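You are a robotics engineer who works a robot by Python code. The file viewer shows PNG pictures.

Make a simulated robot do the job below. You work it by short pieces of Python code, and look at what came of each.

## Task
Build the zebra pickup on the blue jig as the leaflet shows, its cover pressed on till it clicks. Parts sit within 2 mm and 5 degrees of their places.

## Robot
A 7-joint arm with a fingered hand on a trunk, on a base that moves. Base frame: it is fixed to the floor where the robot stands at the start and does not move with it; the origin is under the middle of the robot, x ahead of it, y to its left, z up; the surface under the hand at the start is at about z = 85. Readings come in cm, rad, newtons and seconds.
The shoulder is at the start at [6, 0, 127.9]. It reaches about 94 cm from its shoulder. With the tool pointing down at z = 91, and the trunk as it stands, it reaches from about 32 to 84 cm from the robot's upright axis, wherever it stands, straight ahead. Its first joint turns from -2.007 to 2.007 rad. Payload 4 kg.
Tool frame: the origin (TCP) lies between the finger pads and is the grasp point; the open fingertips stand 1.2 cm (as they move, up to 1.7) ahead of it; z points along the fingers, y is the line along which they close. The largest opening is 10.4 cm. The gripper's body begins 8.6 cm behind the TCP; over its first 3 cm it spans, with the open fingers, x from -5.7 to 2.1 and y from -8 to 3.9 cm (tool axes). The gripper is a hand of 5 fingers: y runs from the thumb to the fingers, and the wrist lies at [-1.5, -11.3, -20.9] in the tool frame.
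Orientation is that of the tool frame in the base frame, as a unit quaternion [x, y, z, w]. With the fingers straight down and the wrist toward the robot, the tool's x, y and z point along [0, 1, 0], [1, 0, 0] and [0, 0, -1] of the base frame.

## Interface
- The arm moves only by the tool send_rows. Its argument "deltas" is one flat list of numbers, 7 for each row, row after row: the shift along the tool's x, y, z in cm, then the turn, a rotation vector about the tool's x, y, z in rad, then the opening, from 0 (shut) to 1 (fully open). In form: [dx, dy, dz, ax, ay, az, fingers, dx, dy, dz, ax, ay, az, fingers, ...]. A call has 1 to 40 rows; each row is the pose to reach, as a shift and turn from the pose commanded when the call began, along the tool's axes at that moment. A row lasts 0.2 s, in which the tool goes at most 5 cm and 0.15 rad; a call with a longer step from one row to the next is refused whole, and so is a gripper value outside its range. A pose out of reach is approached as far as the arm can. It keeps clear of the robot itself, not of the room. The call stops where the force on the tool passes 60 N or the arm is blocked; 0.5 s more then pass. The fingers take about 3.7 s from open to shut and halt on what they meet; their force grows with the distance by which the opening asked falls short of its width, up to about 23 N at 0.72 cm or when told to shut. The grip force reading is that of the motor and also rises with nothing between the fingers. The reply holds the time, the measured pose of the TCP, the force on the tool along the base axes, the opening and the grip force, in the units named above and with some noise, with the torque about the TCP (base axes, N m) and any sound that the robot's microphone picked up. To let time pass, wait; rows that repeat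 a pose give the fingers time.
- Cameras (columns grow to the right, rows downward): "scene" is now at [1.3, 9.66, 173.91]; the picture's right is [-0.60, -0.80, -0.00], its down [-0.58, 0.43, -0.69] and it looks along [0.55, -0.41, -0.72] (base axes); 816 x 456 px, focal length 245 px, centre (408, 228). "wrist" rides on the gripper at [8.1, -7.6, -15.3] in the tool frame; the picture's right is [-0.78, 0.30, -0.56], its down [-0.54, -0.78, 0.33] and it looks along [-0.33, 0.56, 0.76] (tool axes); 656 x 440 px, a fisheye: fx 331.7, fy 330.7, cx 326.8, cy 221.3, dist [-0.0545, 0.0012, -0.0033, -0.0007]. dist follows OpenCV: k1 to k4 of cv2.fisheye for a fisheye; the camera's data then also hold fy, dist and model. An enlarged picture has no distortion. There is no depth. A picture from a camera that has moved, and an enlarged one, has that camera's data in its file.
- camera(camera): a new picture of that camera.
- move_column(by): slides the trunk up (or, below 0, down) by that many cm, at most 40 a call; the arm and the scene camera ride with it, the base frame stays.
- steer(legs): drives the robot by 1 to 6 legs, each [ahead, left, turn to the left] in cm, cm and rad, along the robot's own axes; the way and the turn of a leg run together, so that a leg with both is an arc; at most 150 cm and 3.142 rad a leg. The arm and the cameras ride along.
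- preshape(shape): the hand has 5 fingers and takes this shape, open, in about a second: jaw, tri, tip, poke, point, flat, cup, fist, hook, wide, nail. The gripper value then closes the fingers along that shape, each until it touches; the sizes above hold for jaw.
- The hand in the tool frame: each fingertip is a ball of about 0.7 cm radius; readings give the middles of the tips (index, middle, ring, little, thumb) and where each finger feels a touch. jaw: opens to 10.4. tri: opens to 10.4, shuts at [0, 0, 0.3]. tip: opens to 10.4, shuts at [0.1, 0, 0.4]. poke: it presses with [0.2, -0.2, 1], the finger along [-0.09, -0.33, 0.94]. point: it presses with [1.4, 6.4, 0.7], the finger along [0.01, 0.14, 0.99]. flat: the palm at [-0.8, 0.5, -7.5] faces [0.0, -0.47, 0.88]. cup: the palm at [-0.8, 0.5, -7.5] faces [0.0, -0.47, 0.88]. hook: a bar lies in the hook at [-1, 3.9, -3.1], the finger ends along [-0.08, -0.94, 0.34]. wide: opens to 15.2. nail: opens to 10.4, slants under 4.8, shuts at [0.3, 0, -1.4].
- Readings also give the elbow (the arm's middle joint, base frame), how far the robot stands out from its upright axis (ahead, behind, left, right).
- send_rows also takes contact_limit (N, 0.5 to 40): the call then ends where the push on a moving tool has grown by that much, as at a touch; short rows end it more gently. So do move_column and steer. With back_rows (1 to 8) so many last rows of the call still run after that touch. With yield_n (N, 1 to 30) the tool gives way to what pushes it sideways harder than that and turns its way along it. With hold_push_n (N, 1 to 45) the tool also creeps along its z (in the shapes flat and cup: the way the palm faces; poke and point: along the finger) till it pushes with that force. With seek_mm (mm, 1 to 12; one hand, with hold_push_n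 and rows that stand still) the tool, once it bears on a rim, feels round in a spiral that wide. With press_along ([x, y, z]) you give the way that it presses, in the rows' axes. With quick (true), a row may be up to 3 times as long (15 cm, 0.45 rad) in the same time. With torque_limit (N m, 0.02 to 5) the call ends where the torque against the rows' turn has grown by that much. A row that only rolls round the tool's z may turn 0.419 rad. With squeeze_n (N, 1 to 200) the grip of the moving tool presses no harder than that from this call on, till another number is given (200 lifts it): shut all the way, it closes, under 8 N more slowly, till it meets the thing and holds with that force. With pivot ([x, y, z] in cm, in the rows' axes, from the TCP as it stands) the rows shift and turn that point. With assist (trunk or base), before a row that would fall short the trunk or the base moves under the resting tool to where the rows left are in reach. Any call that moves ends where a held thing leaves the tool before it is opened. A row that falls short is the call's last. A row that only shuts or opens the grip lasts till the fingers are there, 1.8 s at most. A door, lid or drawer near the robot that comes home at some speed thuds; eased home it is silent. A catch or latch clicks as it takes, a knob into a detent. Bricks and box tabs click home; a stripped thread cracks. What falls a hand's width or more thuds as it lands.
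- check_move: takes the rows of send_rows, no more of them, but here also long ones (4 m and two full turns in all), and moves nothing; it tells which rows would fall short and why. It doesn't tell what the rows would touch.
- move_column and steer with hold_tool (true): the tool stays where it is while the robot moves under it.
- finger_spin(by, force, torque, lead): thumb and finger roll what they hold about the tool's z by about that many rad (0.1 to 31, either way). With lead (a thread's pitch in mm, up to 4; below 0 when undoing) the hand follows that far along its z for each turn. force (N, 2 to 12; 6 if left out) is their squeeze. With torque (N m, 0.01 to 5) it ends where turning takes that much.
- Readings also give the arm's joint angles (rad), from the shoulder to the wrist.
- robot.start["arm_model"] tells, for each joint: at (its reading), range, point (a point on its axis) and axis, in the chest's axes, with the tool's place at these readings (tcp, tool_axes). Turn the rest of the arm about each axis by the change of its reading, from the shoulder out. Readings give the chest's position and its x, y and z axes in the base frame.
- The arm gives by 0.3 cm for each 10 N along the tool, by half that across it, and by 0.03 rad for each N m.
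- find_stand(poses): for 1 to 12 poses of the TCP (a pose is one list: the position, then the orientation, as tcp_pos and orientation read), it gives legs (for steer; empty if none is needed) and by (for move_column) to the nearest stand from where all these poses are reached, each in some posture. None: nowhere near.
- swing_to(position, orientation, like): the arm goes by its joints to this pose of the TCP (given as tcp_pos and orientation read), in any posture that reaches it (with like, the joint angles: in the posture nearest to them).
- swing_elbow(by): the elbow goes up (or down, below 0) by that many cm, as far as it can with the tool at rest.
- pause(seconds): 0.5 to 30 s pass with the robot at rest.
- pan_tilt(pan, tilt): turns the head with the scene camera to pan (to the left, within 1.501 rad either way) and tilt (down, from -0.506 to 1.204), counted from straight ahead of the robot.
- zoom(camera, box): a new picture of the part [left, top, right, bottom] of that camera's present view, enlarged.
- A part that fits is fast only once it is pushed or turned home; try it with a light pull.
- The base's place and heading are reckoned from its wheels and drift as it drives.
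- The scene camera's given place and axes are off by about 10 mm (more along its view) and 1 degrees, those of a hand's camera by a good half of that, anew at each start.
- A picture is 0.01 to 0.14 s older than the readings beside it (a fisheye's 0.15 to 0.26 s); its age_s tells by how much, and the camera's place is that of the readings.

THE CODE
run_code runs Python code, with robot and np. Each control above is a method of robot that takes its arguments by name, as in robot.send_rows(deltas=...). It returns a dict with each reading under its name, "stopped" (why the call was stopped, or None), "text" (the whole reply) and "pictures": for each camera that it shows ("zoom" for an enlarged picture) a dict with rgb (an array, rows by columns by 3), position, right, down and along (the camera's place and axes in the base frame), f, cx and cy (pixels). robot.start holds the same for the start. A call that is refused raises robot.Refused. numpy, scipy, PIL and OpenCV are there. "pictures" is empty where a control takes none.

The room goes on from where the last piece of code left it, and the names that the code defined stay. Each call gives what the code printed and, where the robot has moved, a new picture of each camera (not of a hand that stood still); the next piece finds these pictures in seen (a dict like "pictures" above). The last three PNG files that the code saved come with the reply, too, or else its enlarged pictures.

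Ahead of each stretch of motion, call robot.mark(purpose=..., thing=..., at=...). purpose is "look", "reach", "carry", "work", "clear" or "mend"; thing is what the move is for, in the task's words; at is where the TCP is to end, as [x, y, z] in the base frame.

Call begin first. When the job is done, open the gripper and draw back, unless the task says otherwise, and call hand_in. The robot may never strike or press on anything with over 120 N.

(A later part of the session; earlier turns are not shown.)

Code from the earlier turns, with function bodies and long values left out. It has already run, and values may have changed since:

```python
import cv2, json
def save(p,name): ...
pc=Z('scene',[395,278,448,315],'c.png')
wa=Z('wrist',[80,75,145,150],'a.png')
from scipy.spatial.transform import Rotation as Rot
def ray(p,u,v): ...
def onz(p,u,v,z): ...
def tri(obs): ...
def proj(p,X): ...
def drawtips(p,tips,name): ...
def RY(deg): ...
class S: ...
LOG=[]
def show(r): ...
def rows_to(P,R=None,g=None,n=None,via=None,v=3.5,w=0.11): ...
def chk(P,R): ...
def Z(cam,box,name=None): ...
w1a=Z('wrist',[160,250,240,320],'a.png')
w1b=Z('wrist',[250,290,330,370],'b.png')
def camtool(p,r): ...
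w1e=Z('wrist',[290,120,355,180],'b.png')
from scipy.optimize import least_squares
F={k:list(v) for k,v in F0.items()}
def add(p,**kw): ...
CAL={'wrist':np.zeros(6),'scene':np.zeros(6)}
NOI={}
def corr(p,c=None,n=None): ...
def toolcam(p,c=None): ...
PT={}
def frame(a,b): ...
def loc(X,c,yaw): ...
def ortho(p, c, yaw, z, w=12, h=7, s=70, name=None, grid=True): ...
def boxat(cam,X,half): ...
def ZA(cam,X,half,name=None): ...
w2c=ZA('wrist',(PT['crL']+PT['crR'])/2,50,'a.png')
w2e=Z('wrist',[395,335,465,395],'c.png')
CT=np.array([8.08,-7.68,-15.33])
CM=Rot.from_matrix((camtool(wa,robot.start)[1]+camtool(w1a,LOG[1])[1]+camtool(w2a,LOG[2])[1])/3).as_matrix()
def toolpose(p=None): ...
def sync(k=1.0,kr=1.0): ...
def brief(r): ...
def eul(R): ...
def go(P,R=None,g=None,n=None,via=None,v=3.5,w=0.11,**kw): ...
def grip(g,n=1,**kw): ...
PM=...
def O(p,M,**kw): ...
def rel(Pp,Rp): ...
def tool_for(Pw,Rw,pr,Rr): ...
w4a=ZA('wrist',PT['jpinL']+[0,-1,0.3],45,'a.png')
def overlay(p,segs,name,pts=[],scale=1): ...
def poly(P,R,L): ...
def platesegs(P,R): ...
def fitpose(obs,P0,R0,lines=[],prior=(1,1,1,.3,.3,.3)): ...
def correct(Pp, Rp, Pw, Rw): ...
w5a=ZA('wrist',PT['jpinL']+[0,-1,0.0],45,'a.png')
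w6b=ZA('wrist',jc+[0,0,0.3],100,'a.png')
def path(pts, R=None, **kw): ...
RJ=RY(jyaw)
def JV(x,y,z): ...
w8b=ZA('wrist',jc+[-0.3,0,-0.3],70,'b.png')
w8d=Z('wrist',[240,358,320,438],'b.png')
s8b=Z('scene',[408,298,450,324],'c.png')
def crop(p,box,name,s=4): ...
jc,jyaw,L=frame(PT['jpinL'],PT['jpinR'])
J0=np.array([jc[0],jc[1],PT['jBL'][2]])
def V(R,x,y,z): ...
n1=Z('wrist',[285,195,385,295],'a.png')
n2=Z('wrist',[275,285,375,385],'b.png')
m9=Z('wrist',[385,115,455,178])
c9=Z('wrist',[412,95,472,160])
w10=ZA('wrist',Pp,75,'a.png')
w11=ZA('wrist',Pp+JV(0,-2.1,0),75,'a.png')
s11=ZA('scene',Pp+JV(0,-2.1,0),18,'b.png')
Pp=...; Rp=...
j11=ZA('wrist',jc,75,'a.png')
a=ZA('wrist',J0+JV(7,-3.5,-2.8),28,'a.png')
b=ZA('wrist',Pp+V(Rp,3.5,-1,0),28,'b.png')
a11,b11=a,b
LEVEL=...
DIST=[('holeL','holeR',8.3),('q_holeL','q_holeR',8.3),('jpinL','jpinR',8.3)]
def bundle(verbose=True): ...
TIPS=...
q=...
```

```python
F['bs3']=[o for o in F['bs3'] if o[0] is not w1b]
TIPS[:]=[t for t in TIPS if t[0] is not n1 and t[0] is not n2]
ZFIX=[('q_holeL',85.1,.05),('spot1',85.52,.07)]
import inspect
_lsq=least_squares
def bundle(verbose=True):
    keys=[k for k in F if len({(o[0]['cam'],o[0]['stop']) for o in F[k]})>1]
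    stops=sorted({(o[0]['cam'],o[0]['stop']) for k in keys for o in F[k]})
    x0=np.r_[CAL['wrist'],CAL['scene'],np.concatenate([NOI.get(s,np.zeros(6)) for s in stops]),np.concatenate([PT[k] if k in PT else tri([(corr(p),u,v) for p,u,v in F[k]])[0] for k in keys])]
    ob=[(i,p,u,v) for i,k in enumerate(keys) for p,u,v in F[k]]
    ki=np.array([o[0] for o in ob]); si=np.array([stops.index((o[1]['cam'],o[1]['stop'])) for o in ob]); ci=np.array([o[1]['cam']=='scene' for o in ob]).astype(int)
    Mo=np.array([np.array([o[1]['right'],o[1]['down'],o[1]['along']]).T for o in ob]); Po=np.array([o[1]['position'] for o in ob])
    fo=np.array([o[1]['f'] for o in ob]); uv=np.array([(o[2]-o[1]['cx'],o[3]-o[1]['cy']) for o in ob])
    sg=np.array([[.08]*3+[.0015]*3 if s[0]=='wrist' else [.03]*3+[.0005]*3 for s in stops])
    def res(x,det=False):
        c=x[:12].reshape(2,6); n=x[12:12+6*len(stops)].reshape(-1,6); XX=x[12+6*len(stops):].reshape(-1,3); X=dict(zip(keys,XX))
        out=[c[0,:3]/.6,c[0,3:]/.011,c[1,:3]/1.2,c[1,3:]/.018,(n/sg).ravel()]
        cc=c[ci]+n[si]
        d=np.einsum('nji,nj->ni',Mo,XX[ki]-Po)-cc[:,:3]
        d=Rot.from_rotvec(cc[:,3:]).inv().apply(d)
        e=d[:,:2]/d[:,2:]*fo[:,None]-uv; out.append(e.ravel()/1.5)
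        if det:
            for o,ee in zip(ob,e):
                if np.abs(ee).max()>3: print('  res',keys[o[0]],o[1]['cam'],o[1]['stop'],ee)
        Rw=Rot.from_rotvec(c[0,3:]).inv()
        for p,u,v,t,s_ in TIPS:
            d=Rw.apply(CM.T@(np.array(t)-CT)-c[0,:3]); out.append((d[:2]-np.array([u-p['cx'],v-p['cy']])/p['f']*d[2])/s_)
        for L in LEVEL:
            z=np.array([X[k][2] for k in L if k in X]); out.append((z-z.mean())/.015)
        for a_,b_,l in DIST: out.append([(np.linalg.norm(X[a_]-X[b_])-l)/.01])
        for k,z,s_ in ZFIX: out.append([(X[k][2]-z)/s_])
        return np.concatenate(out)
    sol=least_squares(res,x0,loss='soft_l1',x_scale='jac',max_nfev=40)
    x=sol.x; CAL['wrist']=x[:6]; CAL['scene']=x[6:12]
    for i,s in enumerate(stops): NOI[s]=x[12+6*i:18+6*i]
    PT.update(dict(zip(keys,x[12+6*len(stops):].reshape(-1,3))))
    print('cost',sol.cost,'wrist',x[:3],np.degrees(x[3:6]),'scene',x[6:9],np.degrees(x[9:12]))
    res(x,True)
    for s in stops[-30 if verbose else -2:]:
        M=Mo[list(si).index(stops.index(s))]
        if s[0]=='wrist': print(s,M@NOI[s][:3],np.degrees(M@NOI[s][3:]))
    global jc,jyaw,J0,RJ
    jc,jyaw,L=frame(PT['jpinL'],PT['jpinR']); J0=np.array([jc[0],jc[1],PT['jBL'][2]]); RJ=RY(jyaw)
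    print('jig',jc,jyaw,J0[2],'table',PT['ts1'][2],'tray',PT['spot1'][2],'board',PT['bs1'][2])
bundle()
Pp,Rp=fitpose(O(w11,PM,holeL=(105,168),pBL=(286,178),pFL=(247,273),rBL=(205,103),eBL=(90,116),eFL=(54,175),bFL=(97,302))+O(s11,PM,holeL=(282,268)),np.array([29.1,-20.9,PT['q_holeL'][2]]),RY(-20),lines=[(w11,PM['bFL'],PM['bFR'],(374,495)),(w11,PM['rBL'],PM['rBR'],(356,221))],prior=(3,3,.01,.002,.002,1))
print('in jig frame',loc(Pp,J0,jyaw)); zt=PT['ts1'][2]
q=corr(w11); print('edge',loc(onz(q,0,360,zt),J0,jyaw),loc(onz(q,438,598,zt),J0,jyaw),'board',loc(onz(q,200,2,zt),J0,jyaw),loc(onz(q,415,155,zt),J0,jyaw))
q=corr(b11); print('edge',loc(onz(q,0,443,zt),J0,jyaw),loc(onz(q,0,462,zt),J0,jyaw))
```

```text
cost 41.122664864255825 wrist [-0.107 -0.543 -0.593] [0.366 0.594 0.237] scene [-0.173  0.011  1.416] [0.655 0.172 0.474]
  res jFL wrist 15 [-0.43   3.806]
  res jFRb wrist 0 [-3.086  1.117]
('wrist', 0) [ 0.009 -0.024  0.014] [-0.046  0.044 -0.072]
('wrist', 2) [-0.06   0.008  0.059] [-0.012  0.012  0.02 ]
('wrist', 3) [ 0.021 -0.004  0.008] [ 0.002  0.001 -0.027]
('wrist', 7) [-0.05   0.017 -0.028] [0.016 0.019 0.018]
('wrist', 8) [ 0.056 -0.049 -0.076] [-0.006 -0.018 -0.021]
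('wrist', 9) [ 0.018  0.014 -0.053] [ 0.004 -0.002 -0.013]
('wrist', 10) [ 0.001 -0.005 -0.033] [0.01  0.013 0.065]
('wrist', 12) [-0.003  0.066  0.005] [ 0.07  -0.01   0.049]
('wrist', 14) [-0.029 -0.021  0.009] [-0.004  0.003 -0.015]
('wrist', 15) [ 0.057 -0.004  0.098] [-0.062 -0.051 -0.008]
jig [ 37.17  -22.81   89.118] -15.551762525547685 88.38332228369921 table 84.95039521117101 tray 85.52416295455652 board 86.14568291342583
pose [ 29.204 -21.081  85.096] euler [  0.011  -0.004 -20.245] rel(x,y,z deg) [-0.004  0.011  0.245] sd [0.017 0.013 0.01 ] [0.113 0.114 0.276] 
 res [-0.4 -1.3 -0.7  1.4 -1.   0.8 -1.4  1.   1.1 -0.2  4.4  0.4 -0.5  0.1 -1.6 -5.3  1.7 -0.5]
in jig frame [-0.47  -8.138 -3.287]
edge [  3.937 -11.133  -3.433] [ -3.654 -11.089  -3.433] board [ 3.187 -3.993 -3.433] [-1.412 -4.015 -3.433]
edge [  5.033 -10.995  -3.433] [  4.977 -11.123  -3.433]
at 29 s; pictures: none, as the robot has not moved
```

```python
def onx(p,u,v,x):
    o,d=ray(toolcam(p),u,v); return o+d*(x-o[0])/d[0]
print('idx ball',onx(n1,415,343,.1),'dip',onx(n1,432,163,.85),onx(n1,432,163,1.1))
print('idx nail',onx(n1,333,375,.6),onx(n1,345,402,.55),onx(n1,368,414,.3))
print('th ball',onx(n2,331,251,.1),'ip',onx(n2,237,480,.95),onx(n2,237,480,1.2))
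print('th nail',onx(n2,262,198,.5),onx(n2,243,214,.65),onx(n2,236,268,.65))
print('w11 idx',onx(w11,350,345,.07),onx(w11,364,224,.85),onx(w11,471,94,1.0))
```

```text
idx ball [ 0.1    2.619 -1.309] dip [ 0.85   4.    -1.923] [ 1.1    3.628 -2.371]
idx nail [ 0.6    2.086 -0.904] [ 0.55   1.73  -1.189] [ 0.3    1.74  -1.216]
th ball [ 0.1   -2.53  -1.457] ip [ 0.95  -4.861 -2.529] [ 1.2   -4.95  -2.963]
th nail [ 0.5   -2.103 -0.617] [ 0.65  -2.333 -0.638] [ 0.65  -2.877 -0.844]
w11 idx [ 0.07   2.726 -1.319] [ 0.85   4.129 -2.03 ] [ 1.     5.441 -4.062]
at 29 s; pictures: none, as the robot has not moved
```

```python
print('mid pip',onx(w11,458,294,-0.3),onx(w11,458,294,-0.6),'mid dip',onx(w11,408,470,-0.2),onx(w11,408,470,-0.4))
Pt,Rt=toolpose(); tip=np.array([0.07,2.65,-1.41])
b0=S.P+S.R.apply(tip); print(loc(b0,J0,jyaw))
b1=J0+JV(-9.9,-7.85,0); b1[2]=b0[2]
R1=RY(-13); P1=b1-R1.apply(tip); print(P1,chk(P1,R1))
robot.mark(purpose='mend',thing='base plate',at=[float(x) for x in P1])
r=go(P1,R1,n=20,contact_limit=8)
c=J0+JV(-8.7,-7.4,-3.3)
w12=ZA('wrist',c,75,'a.png'); s12=ZA('scene',c,18,'b.png')
```

```text
mid pip [-0.3    3.209 -3.079] [-0.6    3.572 -2.649] mid dip [-0.2    0.363 -3.117] [-0.4    0.543 -2.828]
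[-0.399 -8.86  -2.523]
[ 24.355 -29.715  84.45 ] every row is in reach
fingertips at the last pose, as now bent (base frame): [[27.0, -30.2, 86.0], [23.9, -30.5, 89.3], [23.2, -32.0, 90.2], [22.9, -33.1, 90.8], [21.9, -28.9, 86.1]]
t: 33.8; tcp_pos: [24.44, -29.66, 84.47]; ft_force: [0.4, 0.4, 0.6]; wrist_torque: [-0.05, 0.0, 0.02]; opening: 4.08; finger_force: 0.0; fingertips: [[0.24, 2.72, -1.46], [-0.88, -0.35, -4.66], [-2.52, -0.72, -5.58], [-3.71, -0.79, -6.17], [0.17, -2.72, -1.43]]; joints allow a turn about the tool's z of: [5.76, -0.175]
  cmd [ 24.355 -29.715  84.45 ] is [ 24.347 -29.594  84.594] err [-0.008  0.121  0.144] euler [ -0.008  -0.096 -12.958] stopped None
at 34 s; pictures: scene, wrist, a.png, b.png
```

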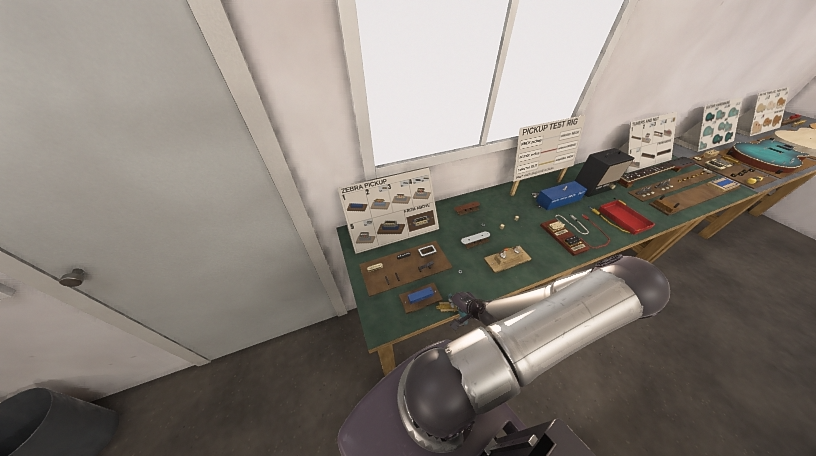

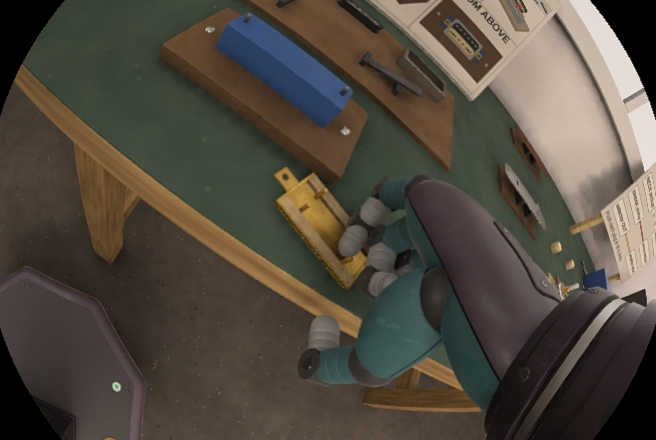

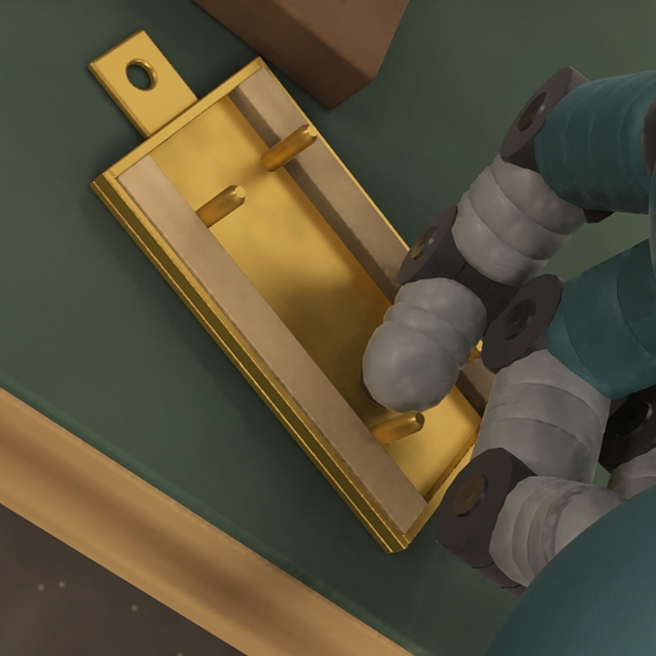

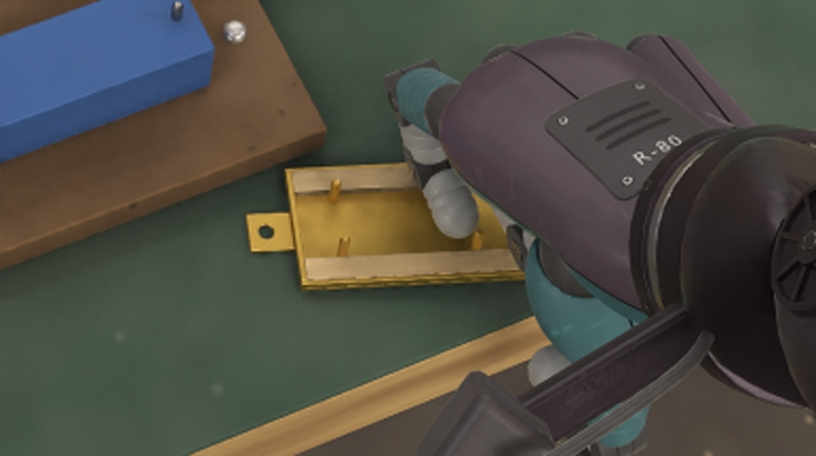

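```python
Pp,Rp=fitpose(O(w12,PM,holeL=(142,75),pBL=(311,131),pFL=(240,191),pFR=(420,418),rBL=(260,56),eBL=(144,29),eFL=(88,66),bFL=(90,184),bFR=(393,553))+O(s12,PM,holeL=(266,232),rBL=(286,169)),np.array([27.5,-29,PT['q_holeL'][2]]),RY(-35),prior=(3,3,.1,.002,.002,1))
print('in jig frame',loc(Pp,J0,jyaw))
pyaw=eul(Rp)[2]; RP=RY(pyaw)
for y in (-2.8,2.8,4.9): print(loc(Pp+V(RP,0,y,0),J0,jyaw))
G=Pp+V(RP,-0.17,0,0); G[2]=85.3
print(chk(G,RP))
```

```text
pose [ 28.027 -29.003  85.099] euler [ -0.039  -0.009 -33.916] rel(x,y,z deg) [-0.009 -0.039 -1.084] sd [0.025 0.021 0.039] [0.114 0.121 0.253] 
 res [-0.8 -0.4  0.8  0.   0.5  1.4  1.2  0.1 -0.8  0.7 -0.3 -0.3  3.8 -2.2  0.6  1.1 -2.2 -0.1 -2.9  0.4 -3.5  1.3]
in jig frame [-8.418 -7.148 -3.285]
[-7.536 -9.805 -3.285]
[-9.3   -4.49  -3.285]
[-9.962 -2.497 -3.285]
every row is in reach
fingertips at the last pose, as now bent (base frame): [[30.4, -30.5, 86.8], [27.2, -29.6, 90.1], [26.1, -30.8, 91.0], [25.3, -31.7, 91.6], [25.9, -27.5, 86.9]]
at 34 s; pictures: scene, wrist
```

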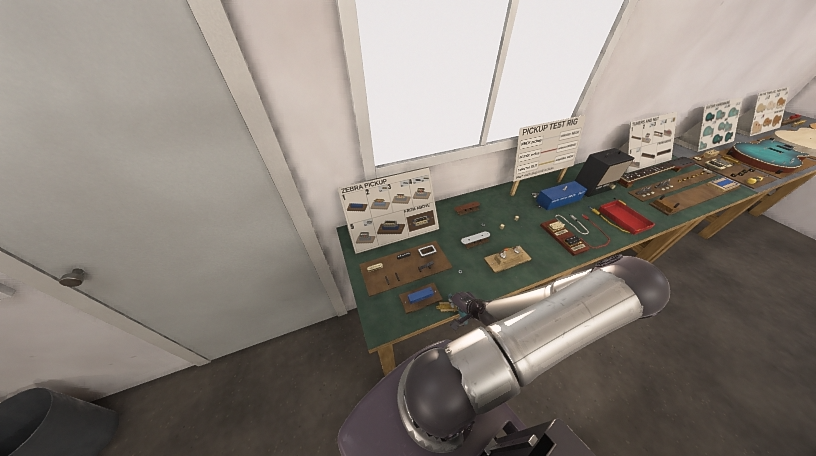

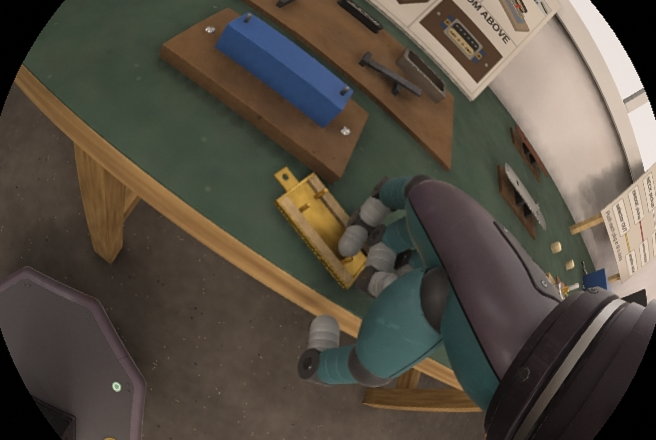

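```python
G[2]=85.0
robot.mark(purpose='mend',thing='base plate',at=[float(G[0]),float(G[1]),84.3])
r=go(G,RP,g=0.435,via=[S.P+V(RP,0.4,0,3.2),G+[0,0,2.6]],n=12)
w13=ZA('wrist',Pp,80,'a.png')
```

```text
t: 36.5; tcp_pos: [27.96, -29.13, 85.12]; ft_force: [0.8, 0.4, 0.6]; wrist_torque: [-0.03, -0.02, -0.01]; opening: 4.41; finger_force: 0.2; fingertips: [[0.03, 3.01, -1.39], [-0.88, -0.35, -4.66], [-2.52, -0.72, -5.58], [-3.71, -0.79, -6.17], [0.11, -3.03, -1.56]]; joints allow a turn about the tool's z of: [6.283, -0.698]
  cmd [ 27.932 -29.144  85.   ] is [ 27.901 -29.112  85.113] err [-0.032  0.032  0.113] euler [  0.09   -0.187 -33.443] stopped None
at 37 s; pictures: scene, wrist, a.png
```

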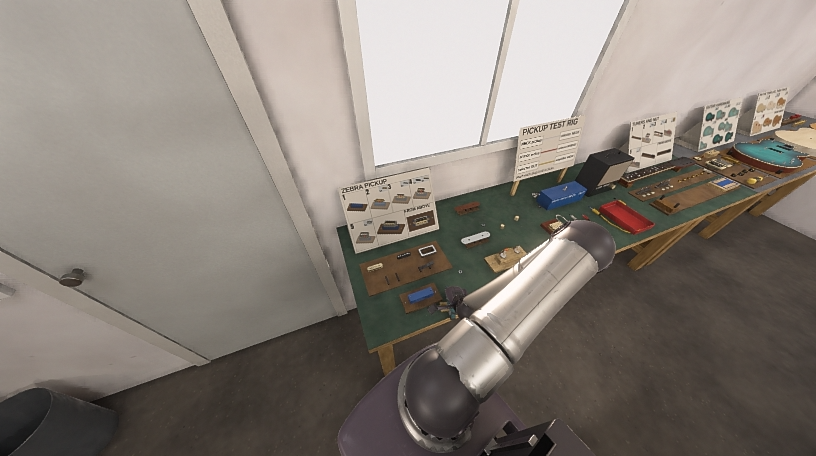

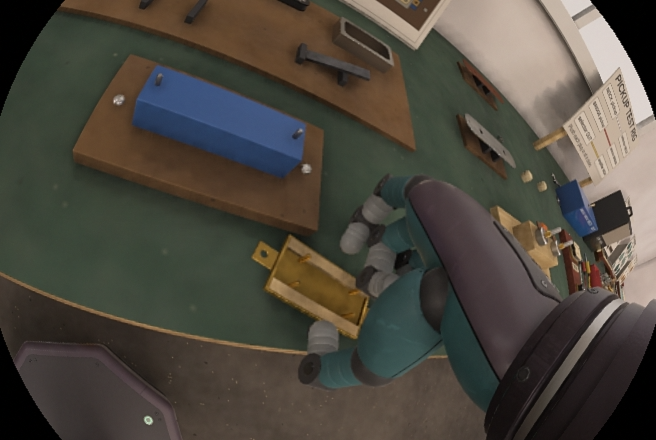

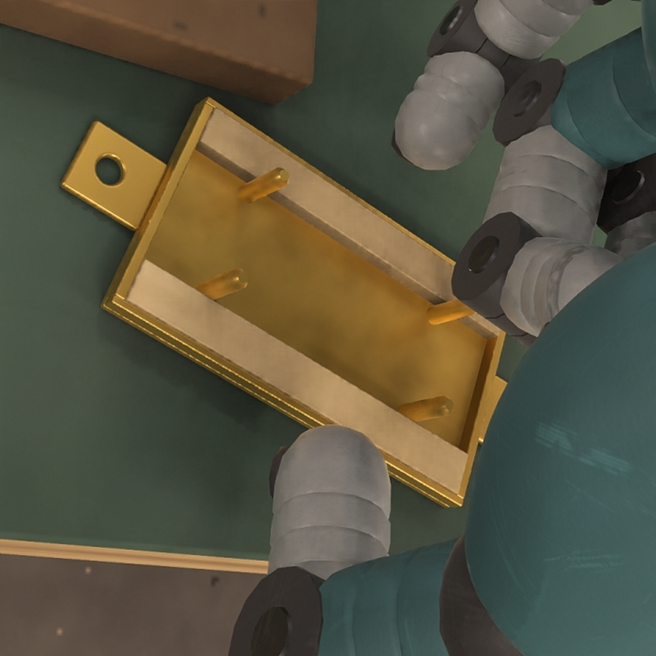

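```python
Pp,Rp=fitpose(O(w13,PM,holeL=(110,169),pBL=(283,176),pFL=(240,277),pFR=(447,405),rBL=(209,96),eBL=(96,120),eFL=(60,185),bFL=(101,307),rFR=(463,506))+[],Pp,RP,prior=(3,3,.2,.002,.002,1))
pr,Rr=rel(Pp,Rp); print(pr,np.degrees(Rr.as_rotvec()))
j13a=ZA('wrist',PT['jpinL']+[0,0,-1],35,'a.png'); j13b=ZA('wrist',PT['jpinR']+[0,0,-1],35,'b.png'); m13=Z('wrist',[290,10,400,100],'c.png')
```

```text
pose [ 28.014 -29.06   84.868] euler [ -0.008  -0.008 -34.718] rel(x,y,z deg) [-0.008 -0.009  0.802] sd [0.012 0.034 0.057] [0.114 0.113 0.199] 
 res [-1.1  0.6 -0.  -0.5  1.7  0.5  2.4  0.4 -1.3  1.4  0.2 -0.6  2.  -0.9 -1.9 -0.2 -0.7 -0.4]
[0.106 0.065 0.245] [ 0.178 -0.1    1.275]
at 37 s; pictures: a.png, b.png, c.png
```

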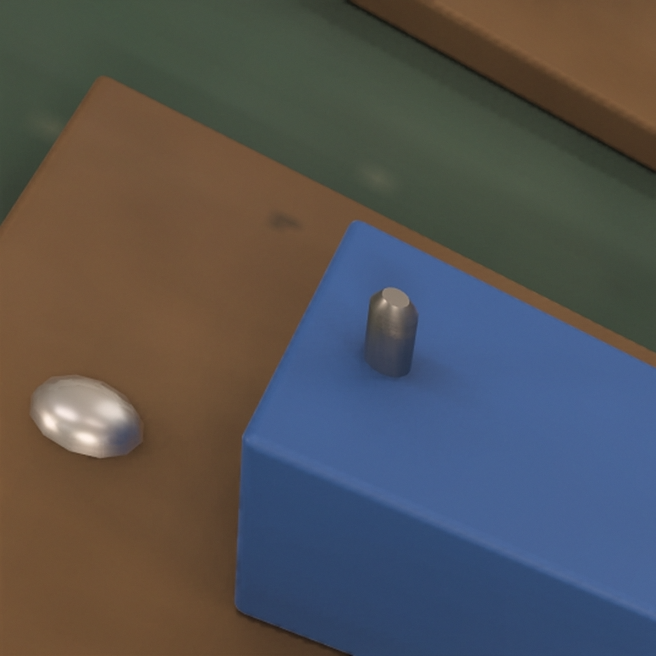

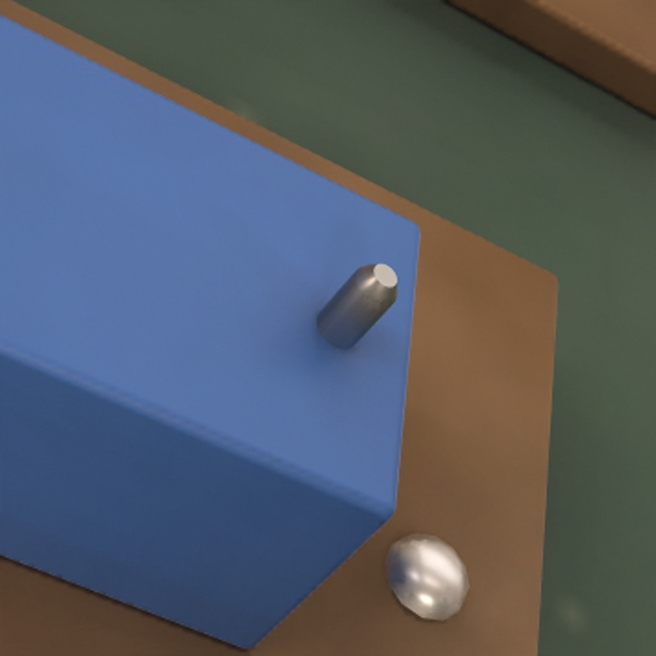

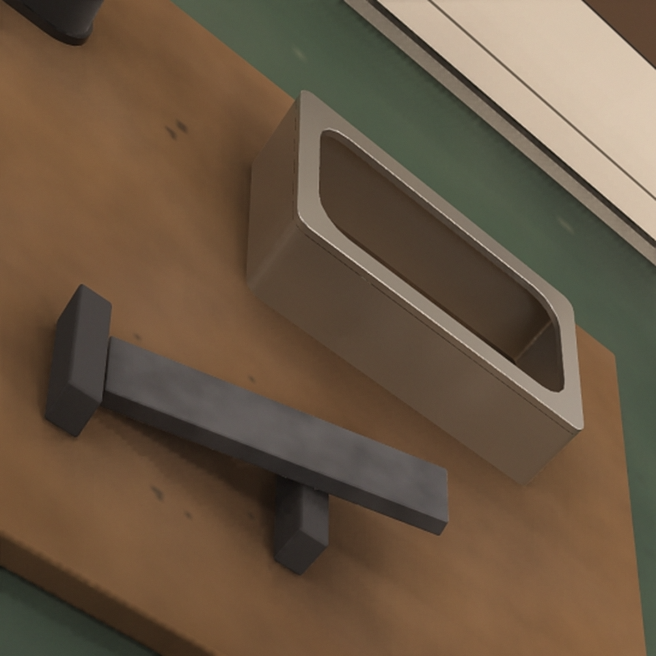

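```python
add(j13a,jpinL=(395,298),jBL=(356,220),jFL=(243,437),jFLb=(235,611),screwL=(87,417),bs1=(283,222),bdBL=(102,74))
add(j13b,jpinR=(385,276),jBR=(420,227),jFR=(394,513),jFRb=(250,651),screwR=(428,576),bdBR=(558,276))
add(m13,spot2=(181,128),spot3=(171,132),spot4=(157,493),mBR=(448,470),mFR=(448,521),mBL=(113,337),mFL=(106,388))
add(w13,bs2=(262,10),bs3=(181,24))
bundle(False)
RP=RY(-34.9)
r=go(S.P+[0,0,-0.95],RP,n=5,contact_limit=2.5)
r=grip(S.g,n=3,hold_push_n=3)
r=grip(0.0,n=3,squeeze_n=5,hold_push_n=3)
w14=ZA('wrist',Pp,80,'a.png')
```

```text
cost 57.579353134796435 wrist [-0.096 -0.522 -0.604] [0.427 0.566 0.229] scene [-0.039  0.115  1.419] [0.715 0.094 0.494]
  res jFL wrist 15 [-0.636  3.411]
('wrist', 15) [ 0.071 -0.009  0.082] [-0.068 -0.04  -0.027]
('wrist', 17) [-0.137 -0.033  0.281] [-0.041  0.037  0.405]
jig [ 37.177 -22.81   89.113] -15.505886925676768 88.37435368730925 table 84.93954180965106 tray 85.51648600353701 board 86.12418761101713
t: 38.2; tcp_pos: [28.03, -29.15, 84.25]; ft_force: [-0.6, -0.1, 1.4]; wrist_torque: [0.0, -0.03, 0.0]; opening: 4.56; finger_force: 0.0; fingertips: [[0.03, 3.01, -1.39], [-0.88, -0.35, -4.66], [-2.52, -0.72, -5.58], [-3.71, -0.79, -6.17], [0.12, -3.06, -1.56]]; touch: [[0.47, 2.72, -0.58], -, -, -, [-0.24, -2.5, -0.61]]; joints allow a turn about the tool's z of: [6.283, -3.84]; stopped in row 5: the force on the tool changed by as much as was asked; the commanded pose now lies on the row's line, as far along as the tool got
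  cmd [ 27.932 -29.144  84.05 ] is [ 28.072 -29.044  84.378] err [0.14  0.1   0.328] euler [  0.2    -0.191 -34.515] stopped stopped in row 5: the force on the tool changed by as much as was asked; the commanded pose now lies on the row's line, as far along as the tool got
t: 39.0; tcp_pos: [28.07, -29.13, 84.22]; ft_force: [0.2, -0.1, 3.7]; mean force: [-0.44, 0.0, 1.73]; wrist_torque: [-0.01, -0.05, -0.01]; opening: 4.47; finger_force: 0.0; fingertips: [[0.03, 3.01, -1.39], [-0.88, -0.35, -4.66], [-2.52, -0.72, -5.58], [-3.71, -0.79, -6.17], [0.1, -3.09, -1.48]]; touch: [[0.5, 2.74, -0.59], -, -, -, [-0.34, -2.31, -0.71]]; joints allow a turn about the tool's z of: [6.283, -3.84]
  is [ 28.114 -29.036  84.351] [  0.222  -0.24  -34.477]
t: 40.8; tcp_pos: [28.06, -28.92, 84.33]; ft_force: [-0.3, 1.4, 2.8]; mean force: [-0.09, 0.1, 2.78]; wrist_torque: [-0.04, -0.03, 0.0]; opening: 3.23; finger_force: 4.1; fingertips: [[0.23, 2.36, -1.39], [-0.93, -0.28, -5.62], [-2.49, -0.68, -6.35], [-3.57, -0.73, -6.81], [0.23, -2.53, -1.53]]; touch: [[-0.01, 1.75, -0.89], -, -, -, [0.02, -1.89, -0.84]]; joints allow a turn about the tool's z of: [6.283, -3.84]
  is [ 28.009 -29.036  84.261] [  0.176  -0.191 -34.409]
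at 41 s; pictures: scene, wrist, a.png
```

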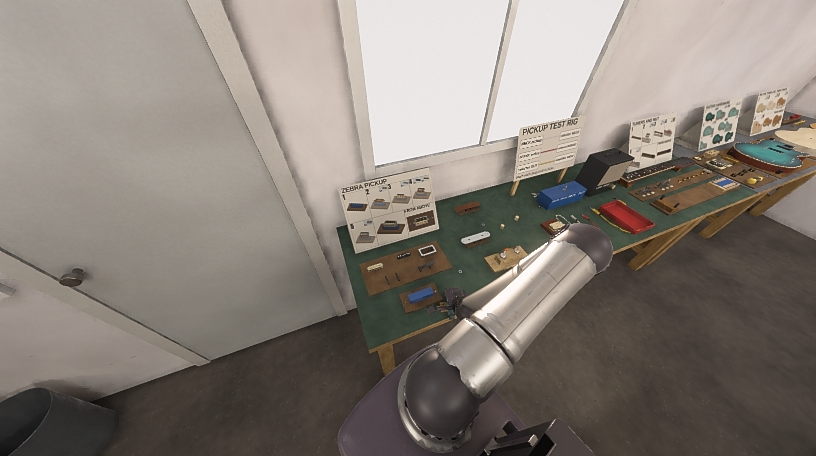

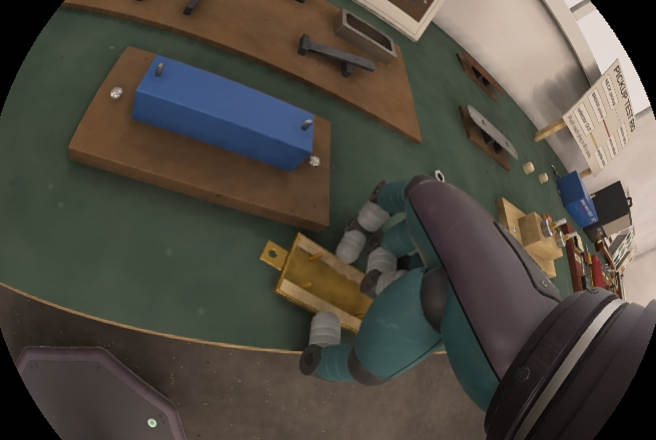

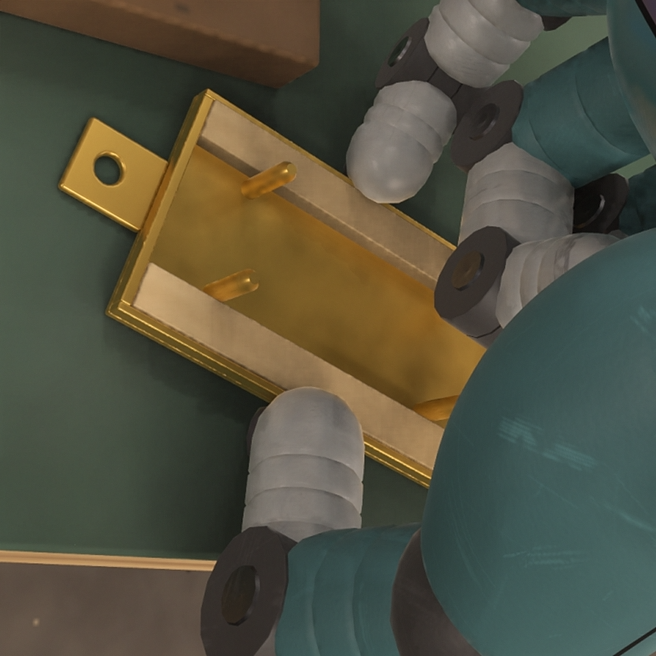

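```python
sync(1,0.5)
r=go(S.P+[0,0,1.4],n=3)
w15=ZA('wrist',Pp+[0,0,1.4],80,'a.png')
```

```text
t: 42.0; tcp_pos: [27.97, -28.98, 85.59]; ft_force: [0.3, 0.0, -0.6]; wrist_torque: [-0.02, 0.02, 0.05]; opening: 3.2; finger_force: 4.9; fingertips: [[0.23, 2.36, -1.39], [-0.87, -0.23, -5.76], [-2.52, -0.54, -6.43], [-3.68, -0.6, -6.9], [0.23, -2.53, -1.53]]; touch: [[-0.34, 1.79, -0.7], -, -, -, [-0.19, -1.89, -0.84]]; joints allow a turn about the tool's z of: [6.283, -3.84]
  cmd [ 28.009 -29.036  85.661] is [ 28.165 -28.932  85.649] err [ 0.156  0.104 -0.012] euler [  0.219  -0.149 -34.467] stopped None
at 42 s; pictures: scene, wrist, a.png
```

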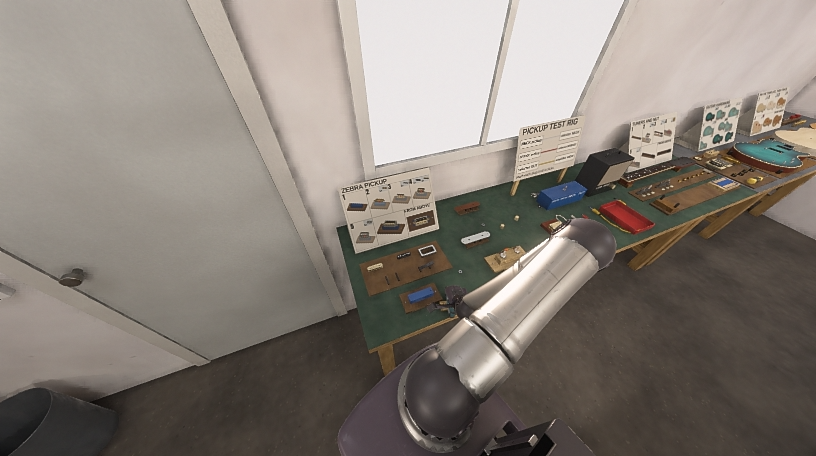

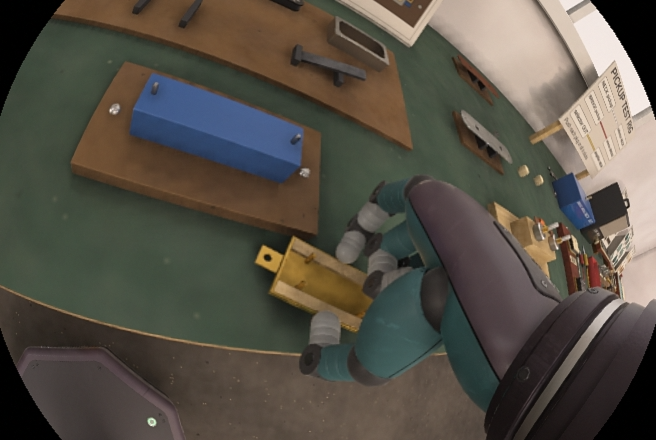

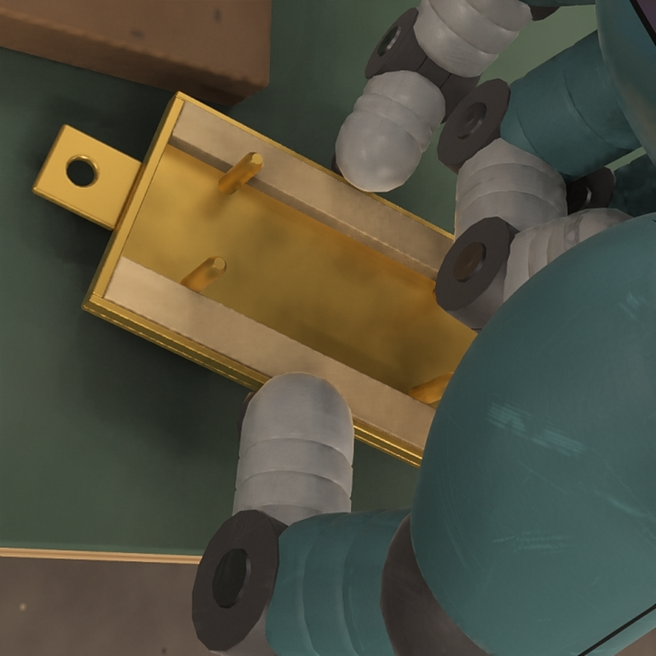

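```python
P14,R14=fitpose(O(w14,PM,holeL=(109,169),pBL=(291,170),pFL=(252,276),rBL=(208,88),eBL=(93,116),eFL=(58,187),bFL=(105,315)),Pp,RP,lines=[(w14,PM['bFL'],PM['bFR'],(428,490)),(w14,PM['rBL'],PM['rBR'],(457,245))],prior=(3,3,1,1,1,1))
Pt,Rt=toolpose(w14); print(Rt.inv().apply(P14-Pt),np.degrees((Rt.inv()*R14).as_rotvec()))
P15,R15=fitpose(O(w15,PM,holeL=(83,171),pBL=(257,159),pFL=(220,264),rBL=(179,91),eBL=(65,124),eFL=(32,190),bFL=(81,308)),Pp+[0,0,1.4],RP,lines=[(w15,PM['bFL'],PM['bFR'],(420,468)),(w15,PM['rBL'],PM['rBR'],(454,237))],prior=(3,3,1,1,1,1))
Pt,Rt=toolpose(w15); print(Rt.inv().apply(P15-Pt),np.degrees((Rt.inv()*R15).as_rotvec()))
for k in ('eBL','eFL','eBR','pBR','pFR'): print(k,P15+R15.apply(PM[k]),Rt.inv().apply(P15+R15.apply(PM[k])-Pt))
s15=ZA('scene',Pp+[0,0,1],18,'a.png'); w15b=ZA('wrist',Pp+[0,0,1.4],80,'b.png')
```

```text
pose [ 27.888 -28.971  85.301] euler [ -1.79    0.053 -34.405] rel(x,y,z deg) [ 0.045 -1.79  -0.496] sd [0.041 0.053 0.116] [1.122 1.389 0.664] 
 res [-1.2 -0.1  0.5 -0.9  0.7  2.4  0.5  1.7 -0.6  0.5  1.1 -1.2 -2.1 -0.6  0.9 -0.3]
[-0.012 -0.133 -1.041] [ 0.244 -1.966 -0.007]
pose [ 28.106 -28.973  86.318] euler [ -9.084   1.55  -34.491] rel(x,y,z deg) [ 1.514 -9.089 -0.531] sd [0.029 0.054 0.108] [0.789 0.919 0.43 ] 
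 res [-1.5  0.4  0.1  0.4 -0.1 -0.1 -0.6  0.9  0.1 -0.7  1.6 -1.   0.1  0.4 -0.2  0.6]
[-0.065 -0.024 -0.669] [ 1.698 -9.302 -0.107]
eBL [ 31.183 -25.492  85.565] [4.543 0.541 0.103]
eFL [ 30.219 -24.83   85.597] [ 4.544 -0.629  0.068]
eBR [ 26.016 -33.109  87.036] [-4.654  0.595 -1.403]
pBR [ 27.85  -30.977  87.725] [-1.857  0.902 -2.081]
pFR [ 26.391 -29.975  87.773] [-1.856 -0.867 -2.133]
at 42 s; pictures: a.png, b.png
```

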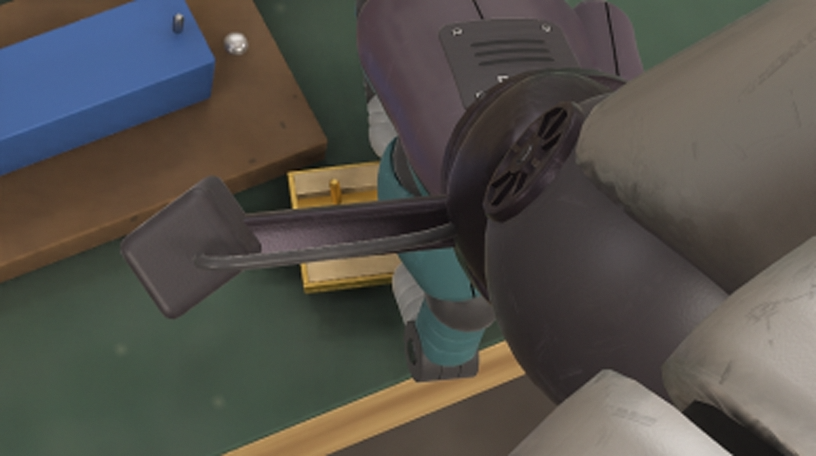

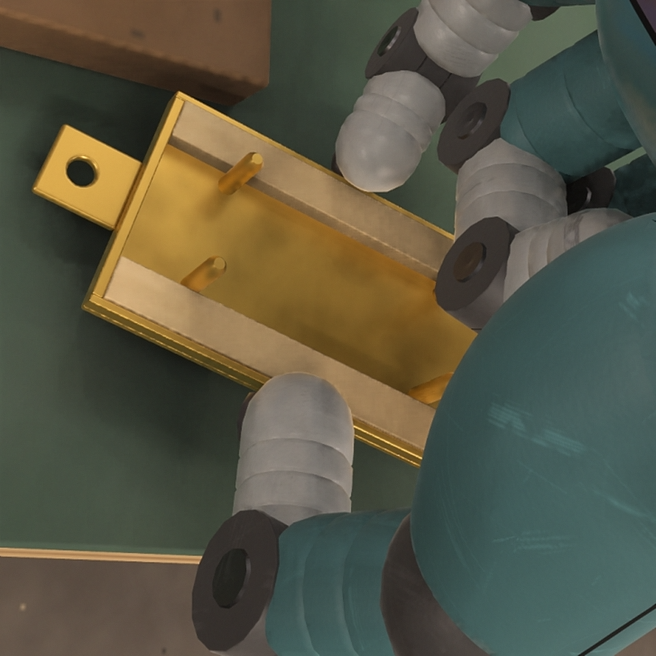

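```python
pr=np.array([-0.06,-0.03,-0.70]); Rr=Rot.from_rotvec(np.radians([1.2,-8.6,-0.1]))
Pt,Rt=tool_for([jc[0],jc[1],90.0],RJ,pr,Rr); print(Pt,eul(Rt),chk(Pt,Rt))
robot.mark(purpose='carry',thing='base plate',at=[float(Pt[0]),float(Pt[1]),87.8])
r=go(Pt,Rt,via=[S.P+[0.5,0,5.5],Pt+[-1,-0.5,2.5]],n=13)
w16a=ZA('wrist',PT['jpinL']+[0,-1,0.3],45,'a.png')
w16b=ZA('wrist',jc+[0,0,1],80,'b.png')
s16=ZA('scene',jc+[0,0,0],14,'c.png')
```

```text
[ 37.263 -22.664  89.318] [  8.602  -1.188 -15.695] every row is in reach
fingertips at the last pose, as now bent (base frame): [[39.4, -23.3, 90.8], [36.4, -24.2, 94.9], [35.7, -25.8, 95.3], [35.3, -27.0, 95.6], [34.8, -22.0, 90.8]]
t: 45.0; tcp_pos: [37.31, -22.72, 89.16]; ft_force: [0.2, -0.2, -0.7]; wrist_torque: [0.01, -0.01, 0.01]; opening: 3.2; finger_force: 5.0; fingertips: [[0.23, 2.36, -1.39], [-0.87, -0.23, -5.76], [-2.52, -0.54, -6.43], [-3.68, -0.6, -6.9], [0.23, -2.53, -1.53]]; touch: [[-0.31, 1.72, -0.83], -, -, -, [-0.2, -1.88, -0.88]]; joints allow a turn about the tool's z of: [6.283, -3.491]
  cmd [ 37.263 -22.664  89.318] is [ 37.248 -22.586  89.098] err [-0.016  0.078 -0.22 ] euler [  8.232  -1.219 -15.689] stopped None
at 45 s; pictures: scene, wrist, a.png, b.png, c.png
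```

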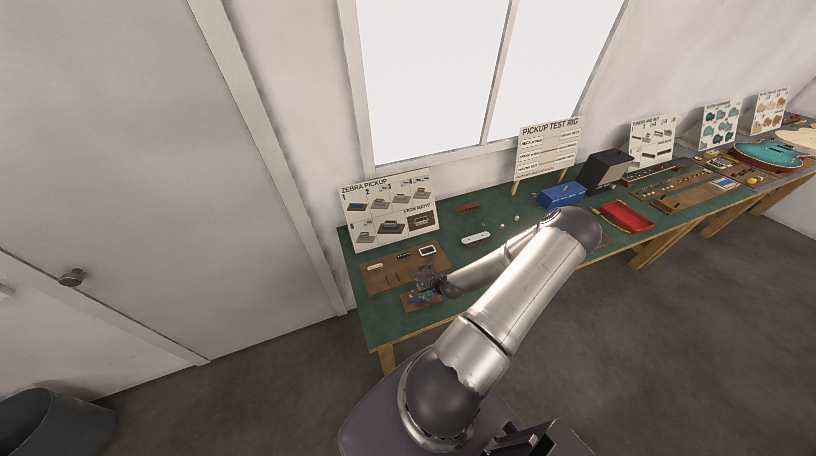

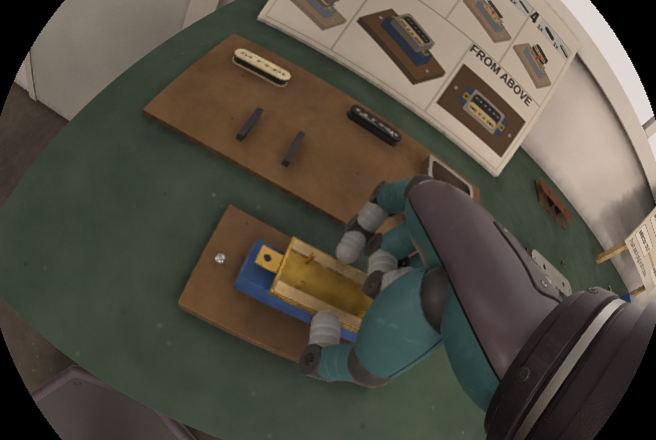

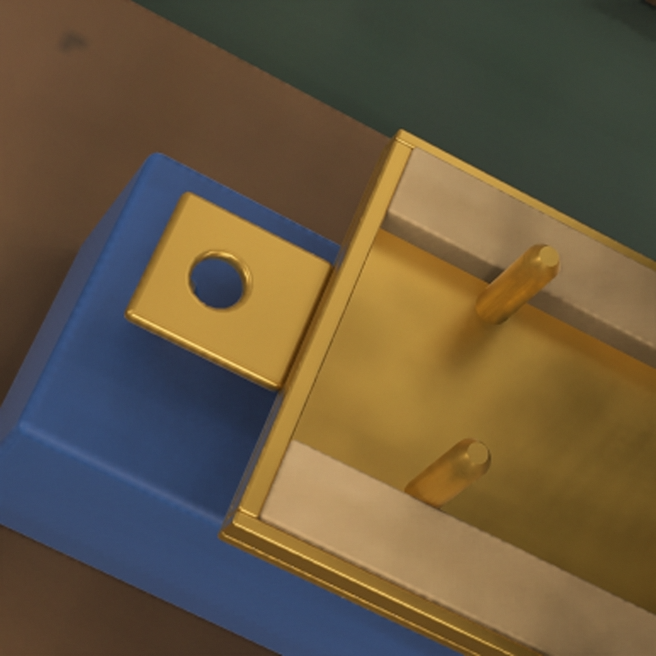

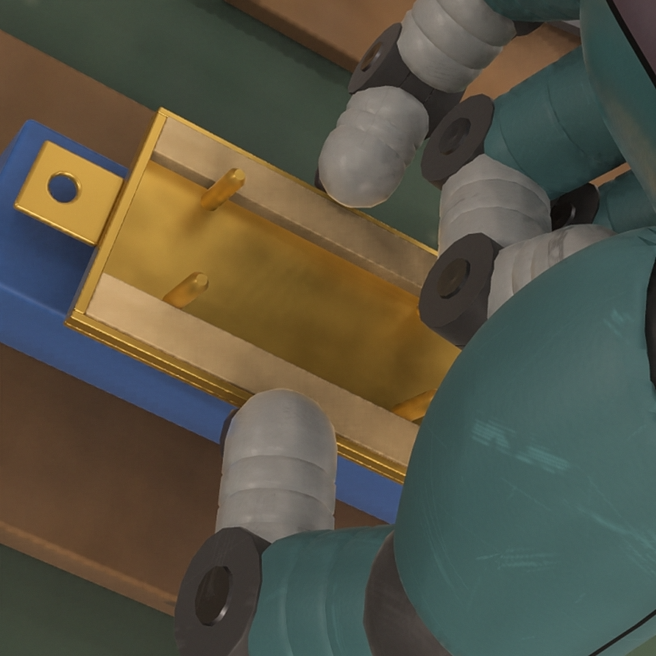

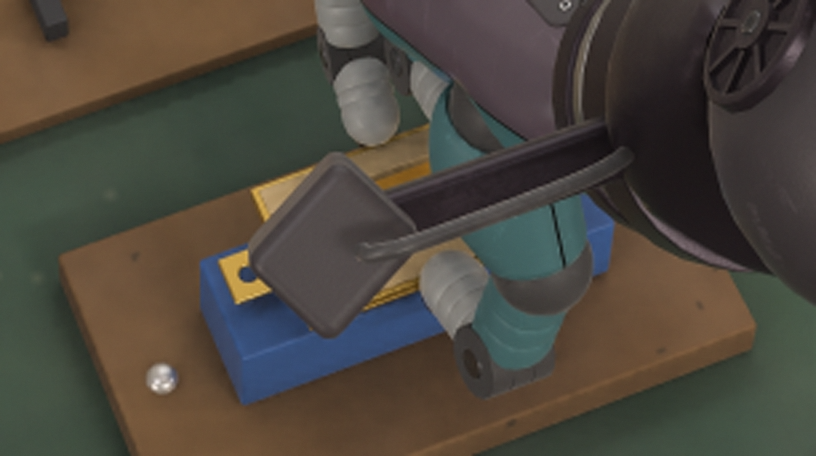

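```python
def patch(p,c,half,s=80):
    q=corr(p); src=[];dst=[]
    for a,b in [(-1,-1),(1,-1),(1,1),(-1,1)]:
        src.append(proj(q,c+np.array([a,b,0.]))); dst.append([(half+a)*s,(half+b)*s])
    H=cv2.getPerspectiveTransform(np.float32(src),np.float32(dst))
    g=cv2.cvtColor(p['rgb'],cv2.COLOR_RGB2GRAY).astype(np.float32)
    return cv2.warpPerspective(g,H,(int(round(2*half*s))+1,)*2,flags=cv2.INTER_CUBIC,borderMode=cv2.BORDER_REPLICATE)
REF={'crL':(w2c,.55),'crR':(w2c,.55),'bkL':(w1e,.6),'bkR':(w1e,.6),'spot1':(w2c,.4),'bs1':(w6b,.35),'screwL':(w1a,.55),'ts1':(a11,.5),'tspot':(n2,.5),'spot2':(w1e,.5),'bs3':(w6b,.35),'bs2':(w6b,.35),'spot4':(w2e,.4),'bs4':(w8b,.3),'screwR':(j13b,.5)}
def marks(names,thr=0.75):
    full=dict(robot.camera(camera='wrist')['pictures']['wrist']); full['cam']='wrist'; full['stop']=len(LOG)
    for k in names:
        u=proj(corr(full),PT[k])
        if not(26<u[0]<630 and 26<u[1]<414): print(k,'out'); continue
        p=Z('wrist',[u[0]-25,u[1]-25,u[0]+25,u[1]+25])
        rp,h=REF[k]; o=[o for o in F[k] if o[0] is rp][0]
        T=patch(rp,onz(corr(rp),o[1],o[2],PT[k][2]),h); I=patch(p,PT[k],h+0.7)
        m=cv2.matchTemplate(cv2.GaussianBlur(I,(0,0),1.2),cv2.GaussianBlur(T,(0,0),1.2),cv2.TM_CCOEFF_NORMED)
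        _,mx,_,(i,j)=cv2.minMaxLoc(m)
        if mx<thr or i in(0,m.shape[1]-1) or j in (0,m.shape[0]-1): print(k,'no match',round(mx,2)); continue
        di=.5*(m[j,i-1]-m[j,i+1])/(m[j,i-1]-2*m[j,i]+m[j,i+1]); dj=.5*(m[j-1,i]-m[j+1,i])/(m[j-1,i]-2*m[j,i]+m[j+1,i])
        d=np.array([(i+di)/80-0.7,(j+dj)/80-0.7,0]); uv=proj(corr(p),PT[k]+d)
        p2={a:b for a,b in p.items() if a!='rgb'}
        F[k].append((p2,uv[0],uv[1])); print(k,round(mx,2),d[:2],end=' | ')
    print()
def resect():
    st=len(LOG); ob=[(k,o) for k in F if k in PT for o in F[k] if o[0]['stop']==st and o[0]['cam']=='wrist']
    def res(n): return np.r_[np.concatenate([(proj(corr(p,n=n),PT[k])-(u,v))/2 for k,(p,u,v) in ob]),n[:3]/.15,n[3:]/.004]
    s=least_squares(res,np.zeros(6),loss='cauchy',f_scale=2,x_scale=[.1]*3+[.003]*3) if False else least_squares(res,np.zeros(6),loss='soft_l1',x_scale=[.1]*3+[.003]*3)
    NOI[('wrist',st)]=s.x; p=ob[0][1][0]; M=np.array([p['right'],p['down'],p['along']]).T
    print('cam offset',M@s.x[:3],np.degrees(M@s.x[3:]),{k:tuple(float(t) for t in np.round(2*s.fun[2*i:2*i+2],1)) for i,(k,_) in enumerate(ob)})
marks(['crL','crR','bkL','bkR','spot1','bs1','screwL','ts1','tspot'])
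add(w16a,jBL=(158,151),jFL=(18,428)); add(s16,screwL=(161,379),jBL=(200,261))
resect()
Pp,Rp=fitpose(O(w16a,PM,holeL=(221,281),pBL=(547,256),pFL=(479,451),rBL=(400,128),eBL=(187,190),eFL=(124,318),bFL=(219,537))+O(s16,PM,rBL=(252,189),eBL=(219,259),eFL=(237,303)),np.array([jc[0],jc[1],89.8]),RJ,lines=[(w16b,PM['bFL'],PM['bFR'],(403,486)),(w16b,PM['rBL'],PM['rBR'],(438,255)),(s16,PM['rBL'],PM['rBR'],(428,125))],prior=(3,3,1,1,1,1))
for k,j in (('holeL','jpinL'),('holeR','jpinR')): print(k,loc(Pp+Rp.apply(PM[k]),PT[j],jyaw))
js=poly(np.zeros(3),Rot.identity(),[PT[k] for k in('jBL','jFL','jFR','jBR')])
overlay(s16,platesegs(Pp,Rp)+js,'a.png',pts=[Pp+Rp.apply(PM[k]) for k in PM],scale=1.5); overlay(w16b,platesegs(Pp,Rp)+js,'b.png',pts=[Pp+Rp.apply(PM[k]) for k in PM]+[PT['jpinL']],scale=1.5)
```

```text
crL 0.91 [-0.124  0.228] | crR no match 0.66
bkL 0.94 [-0.065  0.366] | bkR 0.9 [-0.05   0.413] | spot1 0.99 [-0.078  0.219] | bs1 0.99 [0.058 0.212] | screwL 0.99 [0.102 0.181] | ts1 0.94 [0.171 0.138] | tspot out

cam offset [-0.165 -0.114  0.243] [-0.059  0.077 -0.182] {'jBL': (-2.9, 1.8), 'jFL': (1.0, -1.4), 'crL': (0.7, -0.2), 'bkL': (-0.0, 0.3), 'bkR': (0.1, 0.3), 'screwL': (-0.3, -0.6), 'spot1': (-0.1, 0.0), 'ts1': (0.1, 1.8), 'bs1': (0.6, -1.8)}
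pose [ 36.97  -22.878  89.976] euler [ -1.265   0.907 -15.615] rel(x,y,z deg) [ 0.908 -1.264  0.099] sd [0.047 0.027 0.094] [0.707 0.684 0.377] 
 res [-3.2 -1.2  1.   0.2 -0.3  1.2 -0.5  2.5 -0.3 -0.5  3.8 -5.1 -1.2  0.   5.4  1.7  4.9  1.1  5.5 -0.6  2.5  2.5 -3.7]
holeL [-0.121 -0.174  0.768]
holeR [-0.12  -0.187  0.959]
at 45 s; pictures: a.png, b.png
```

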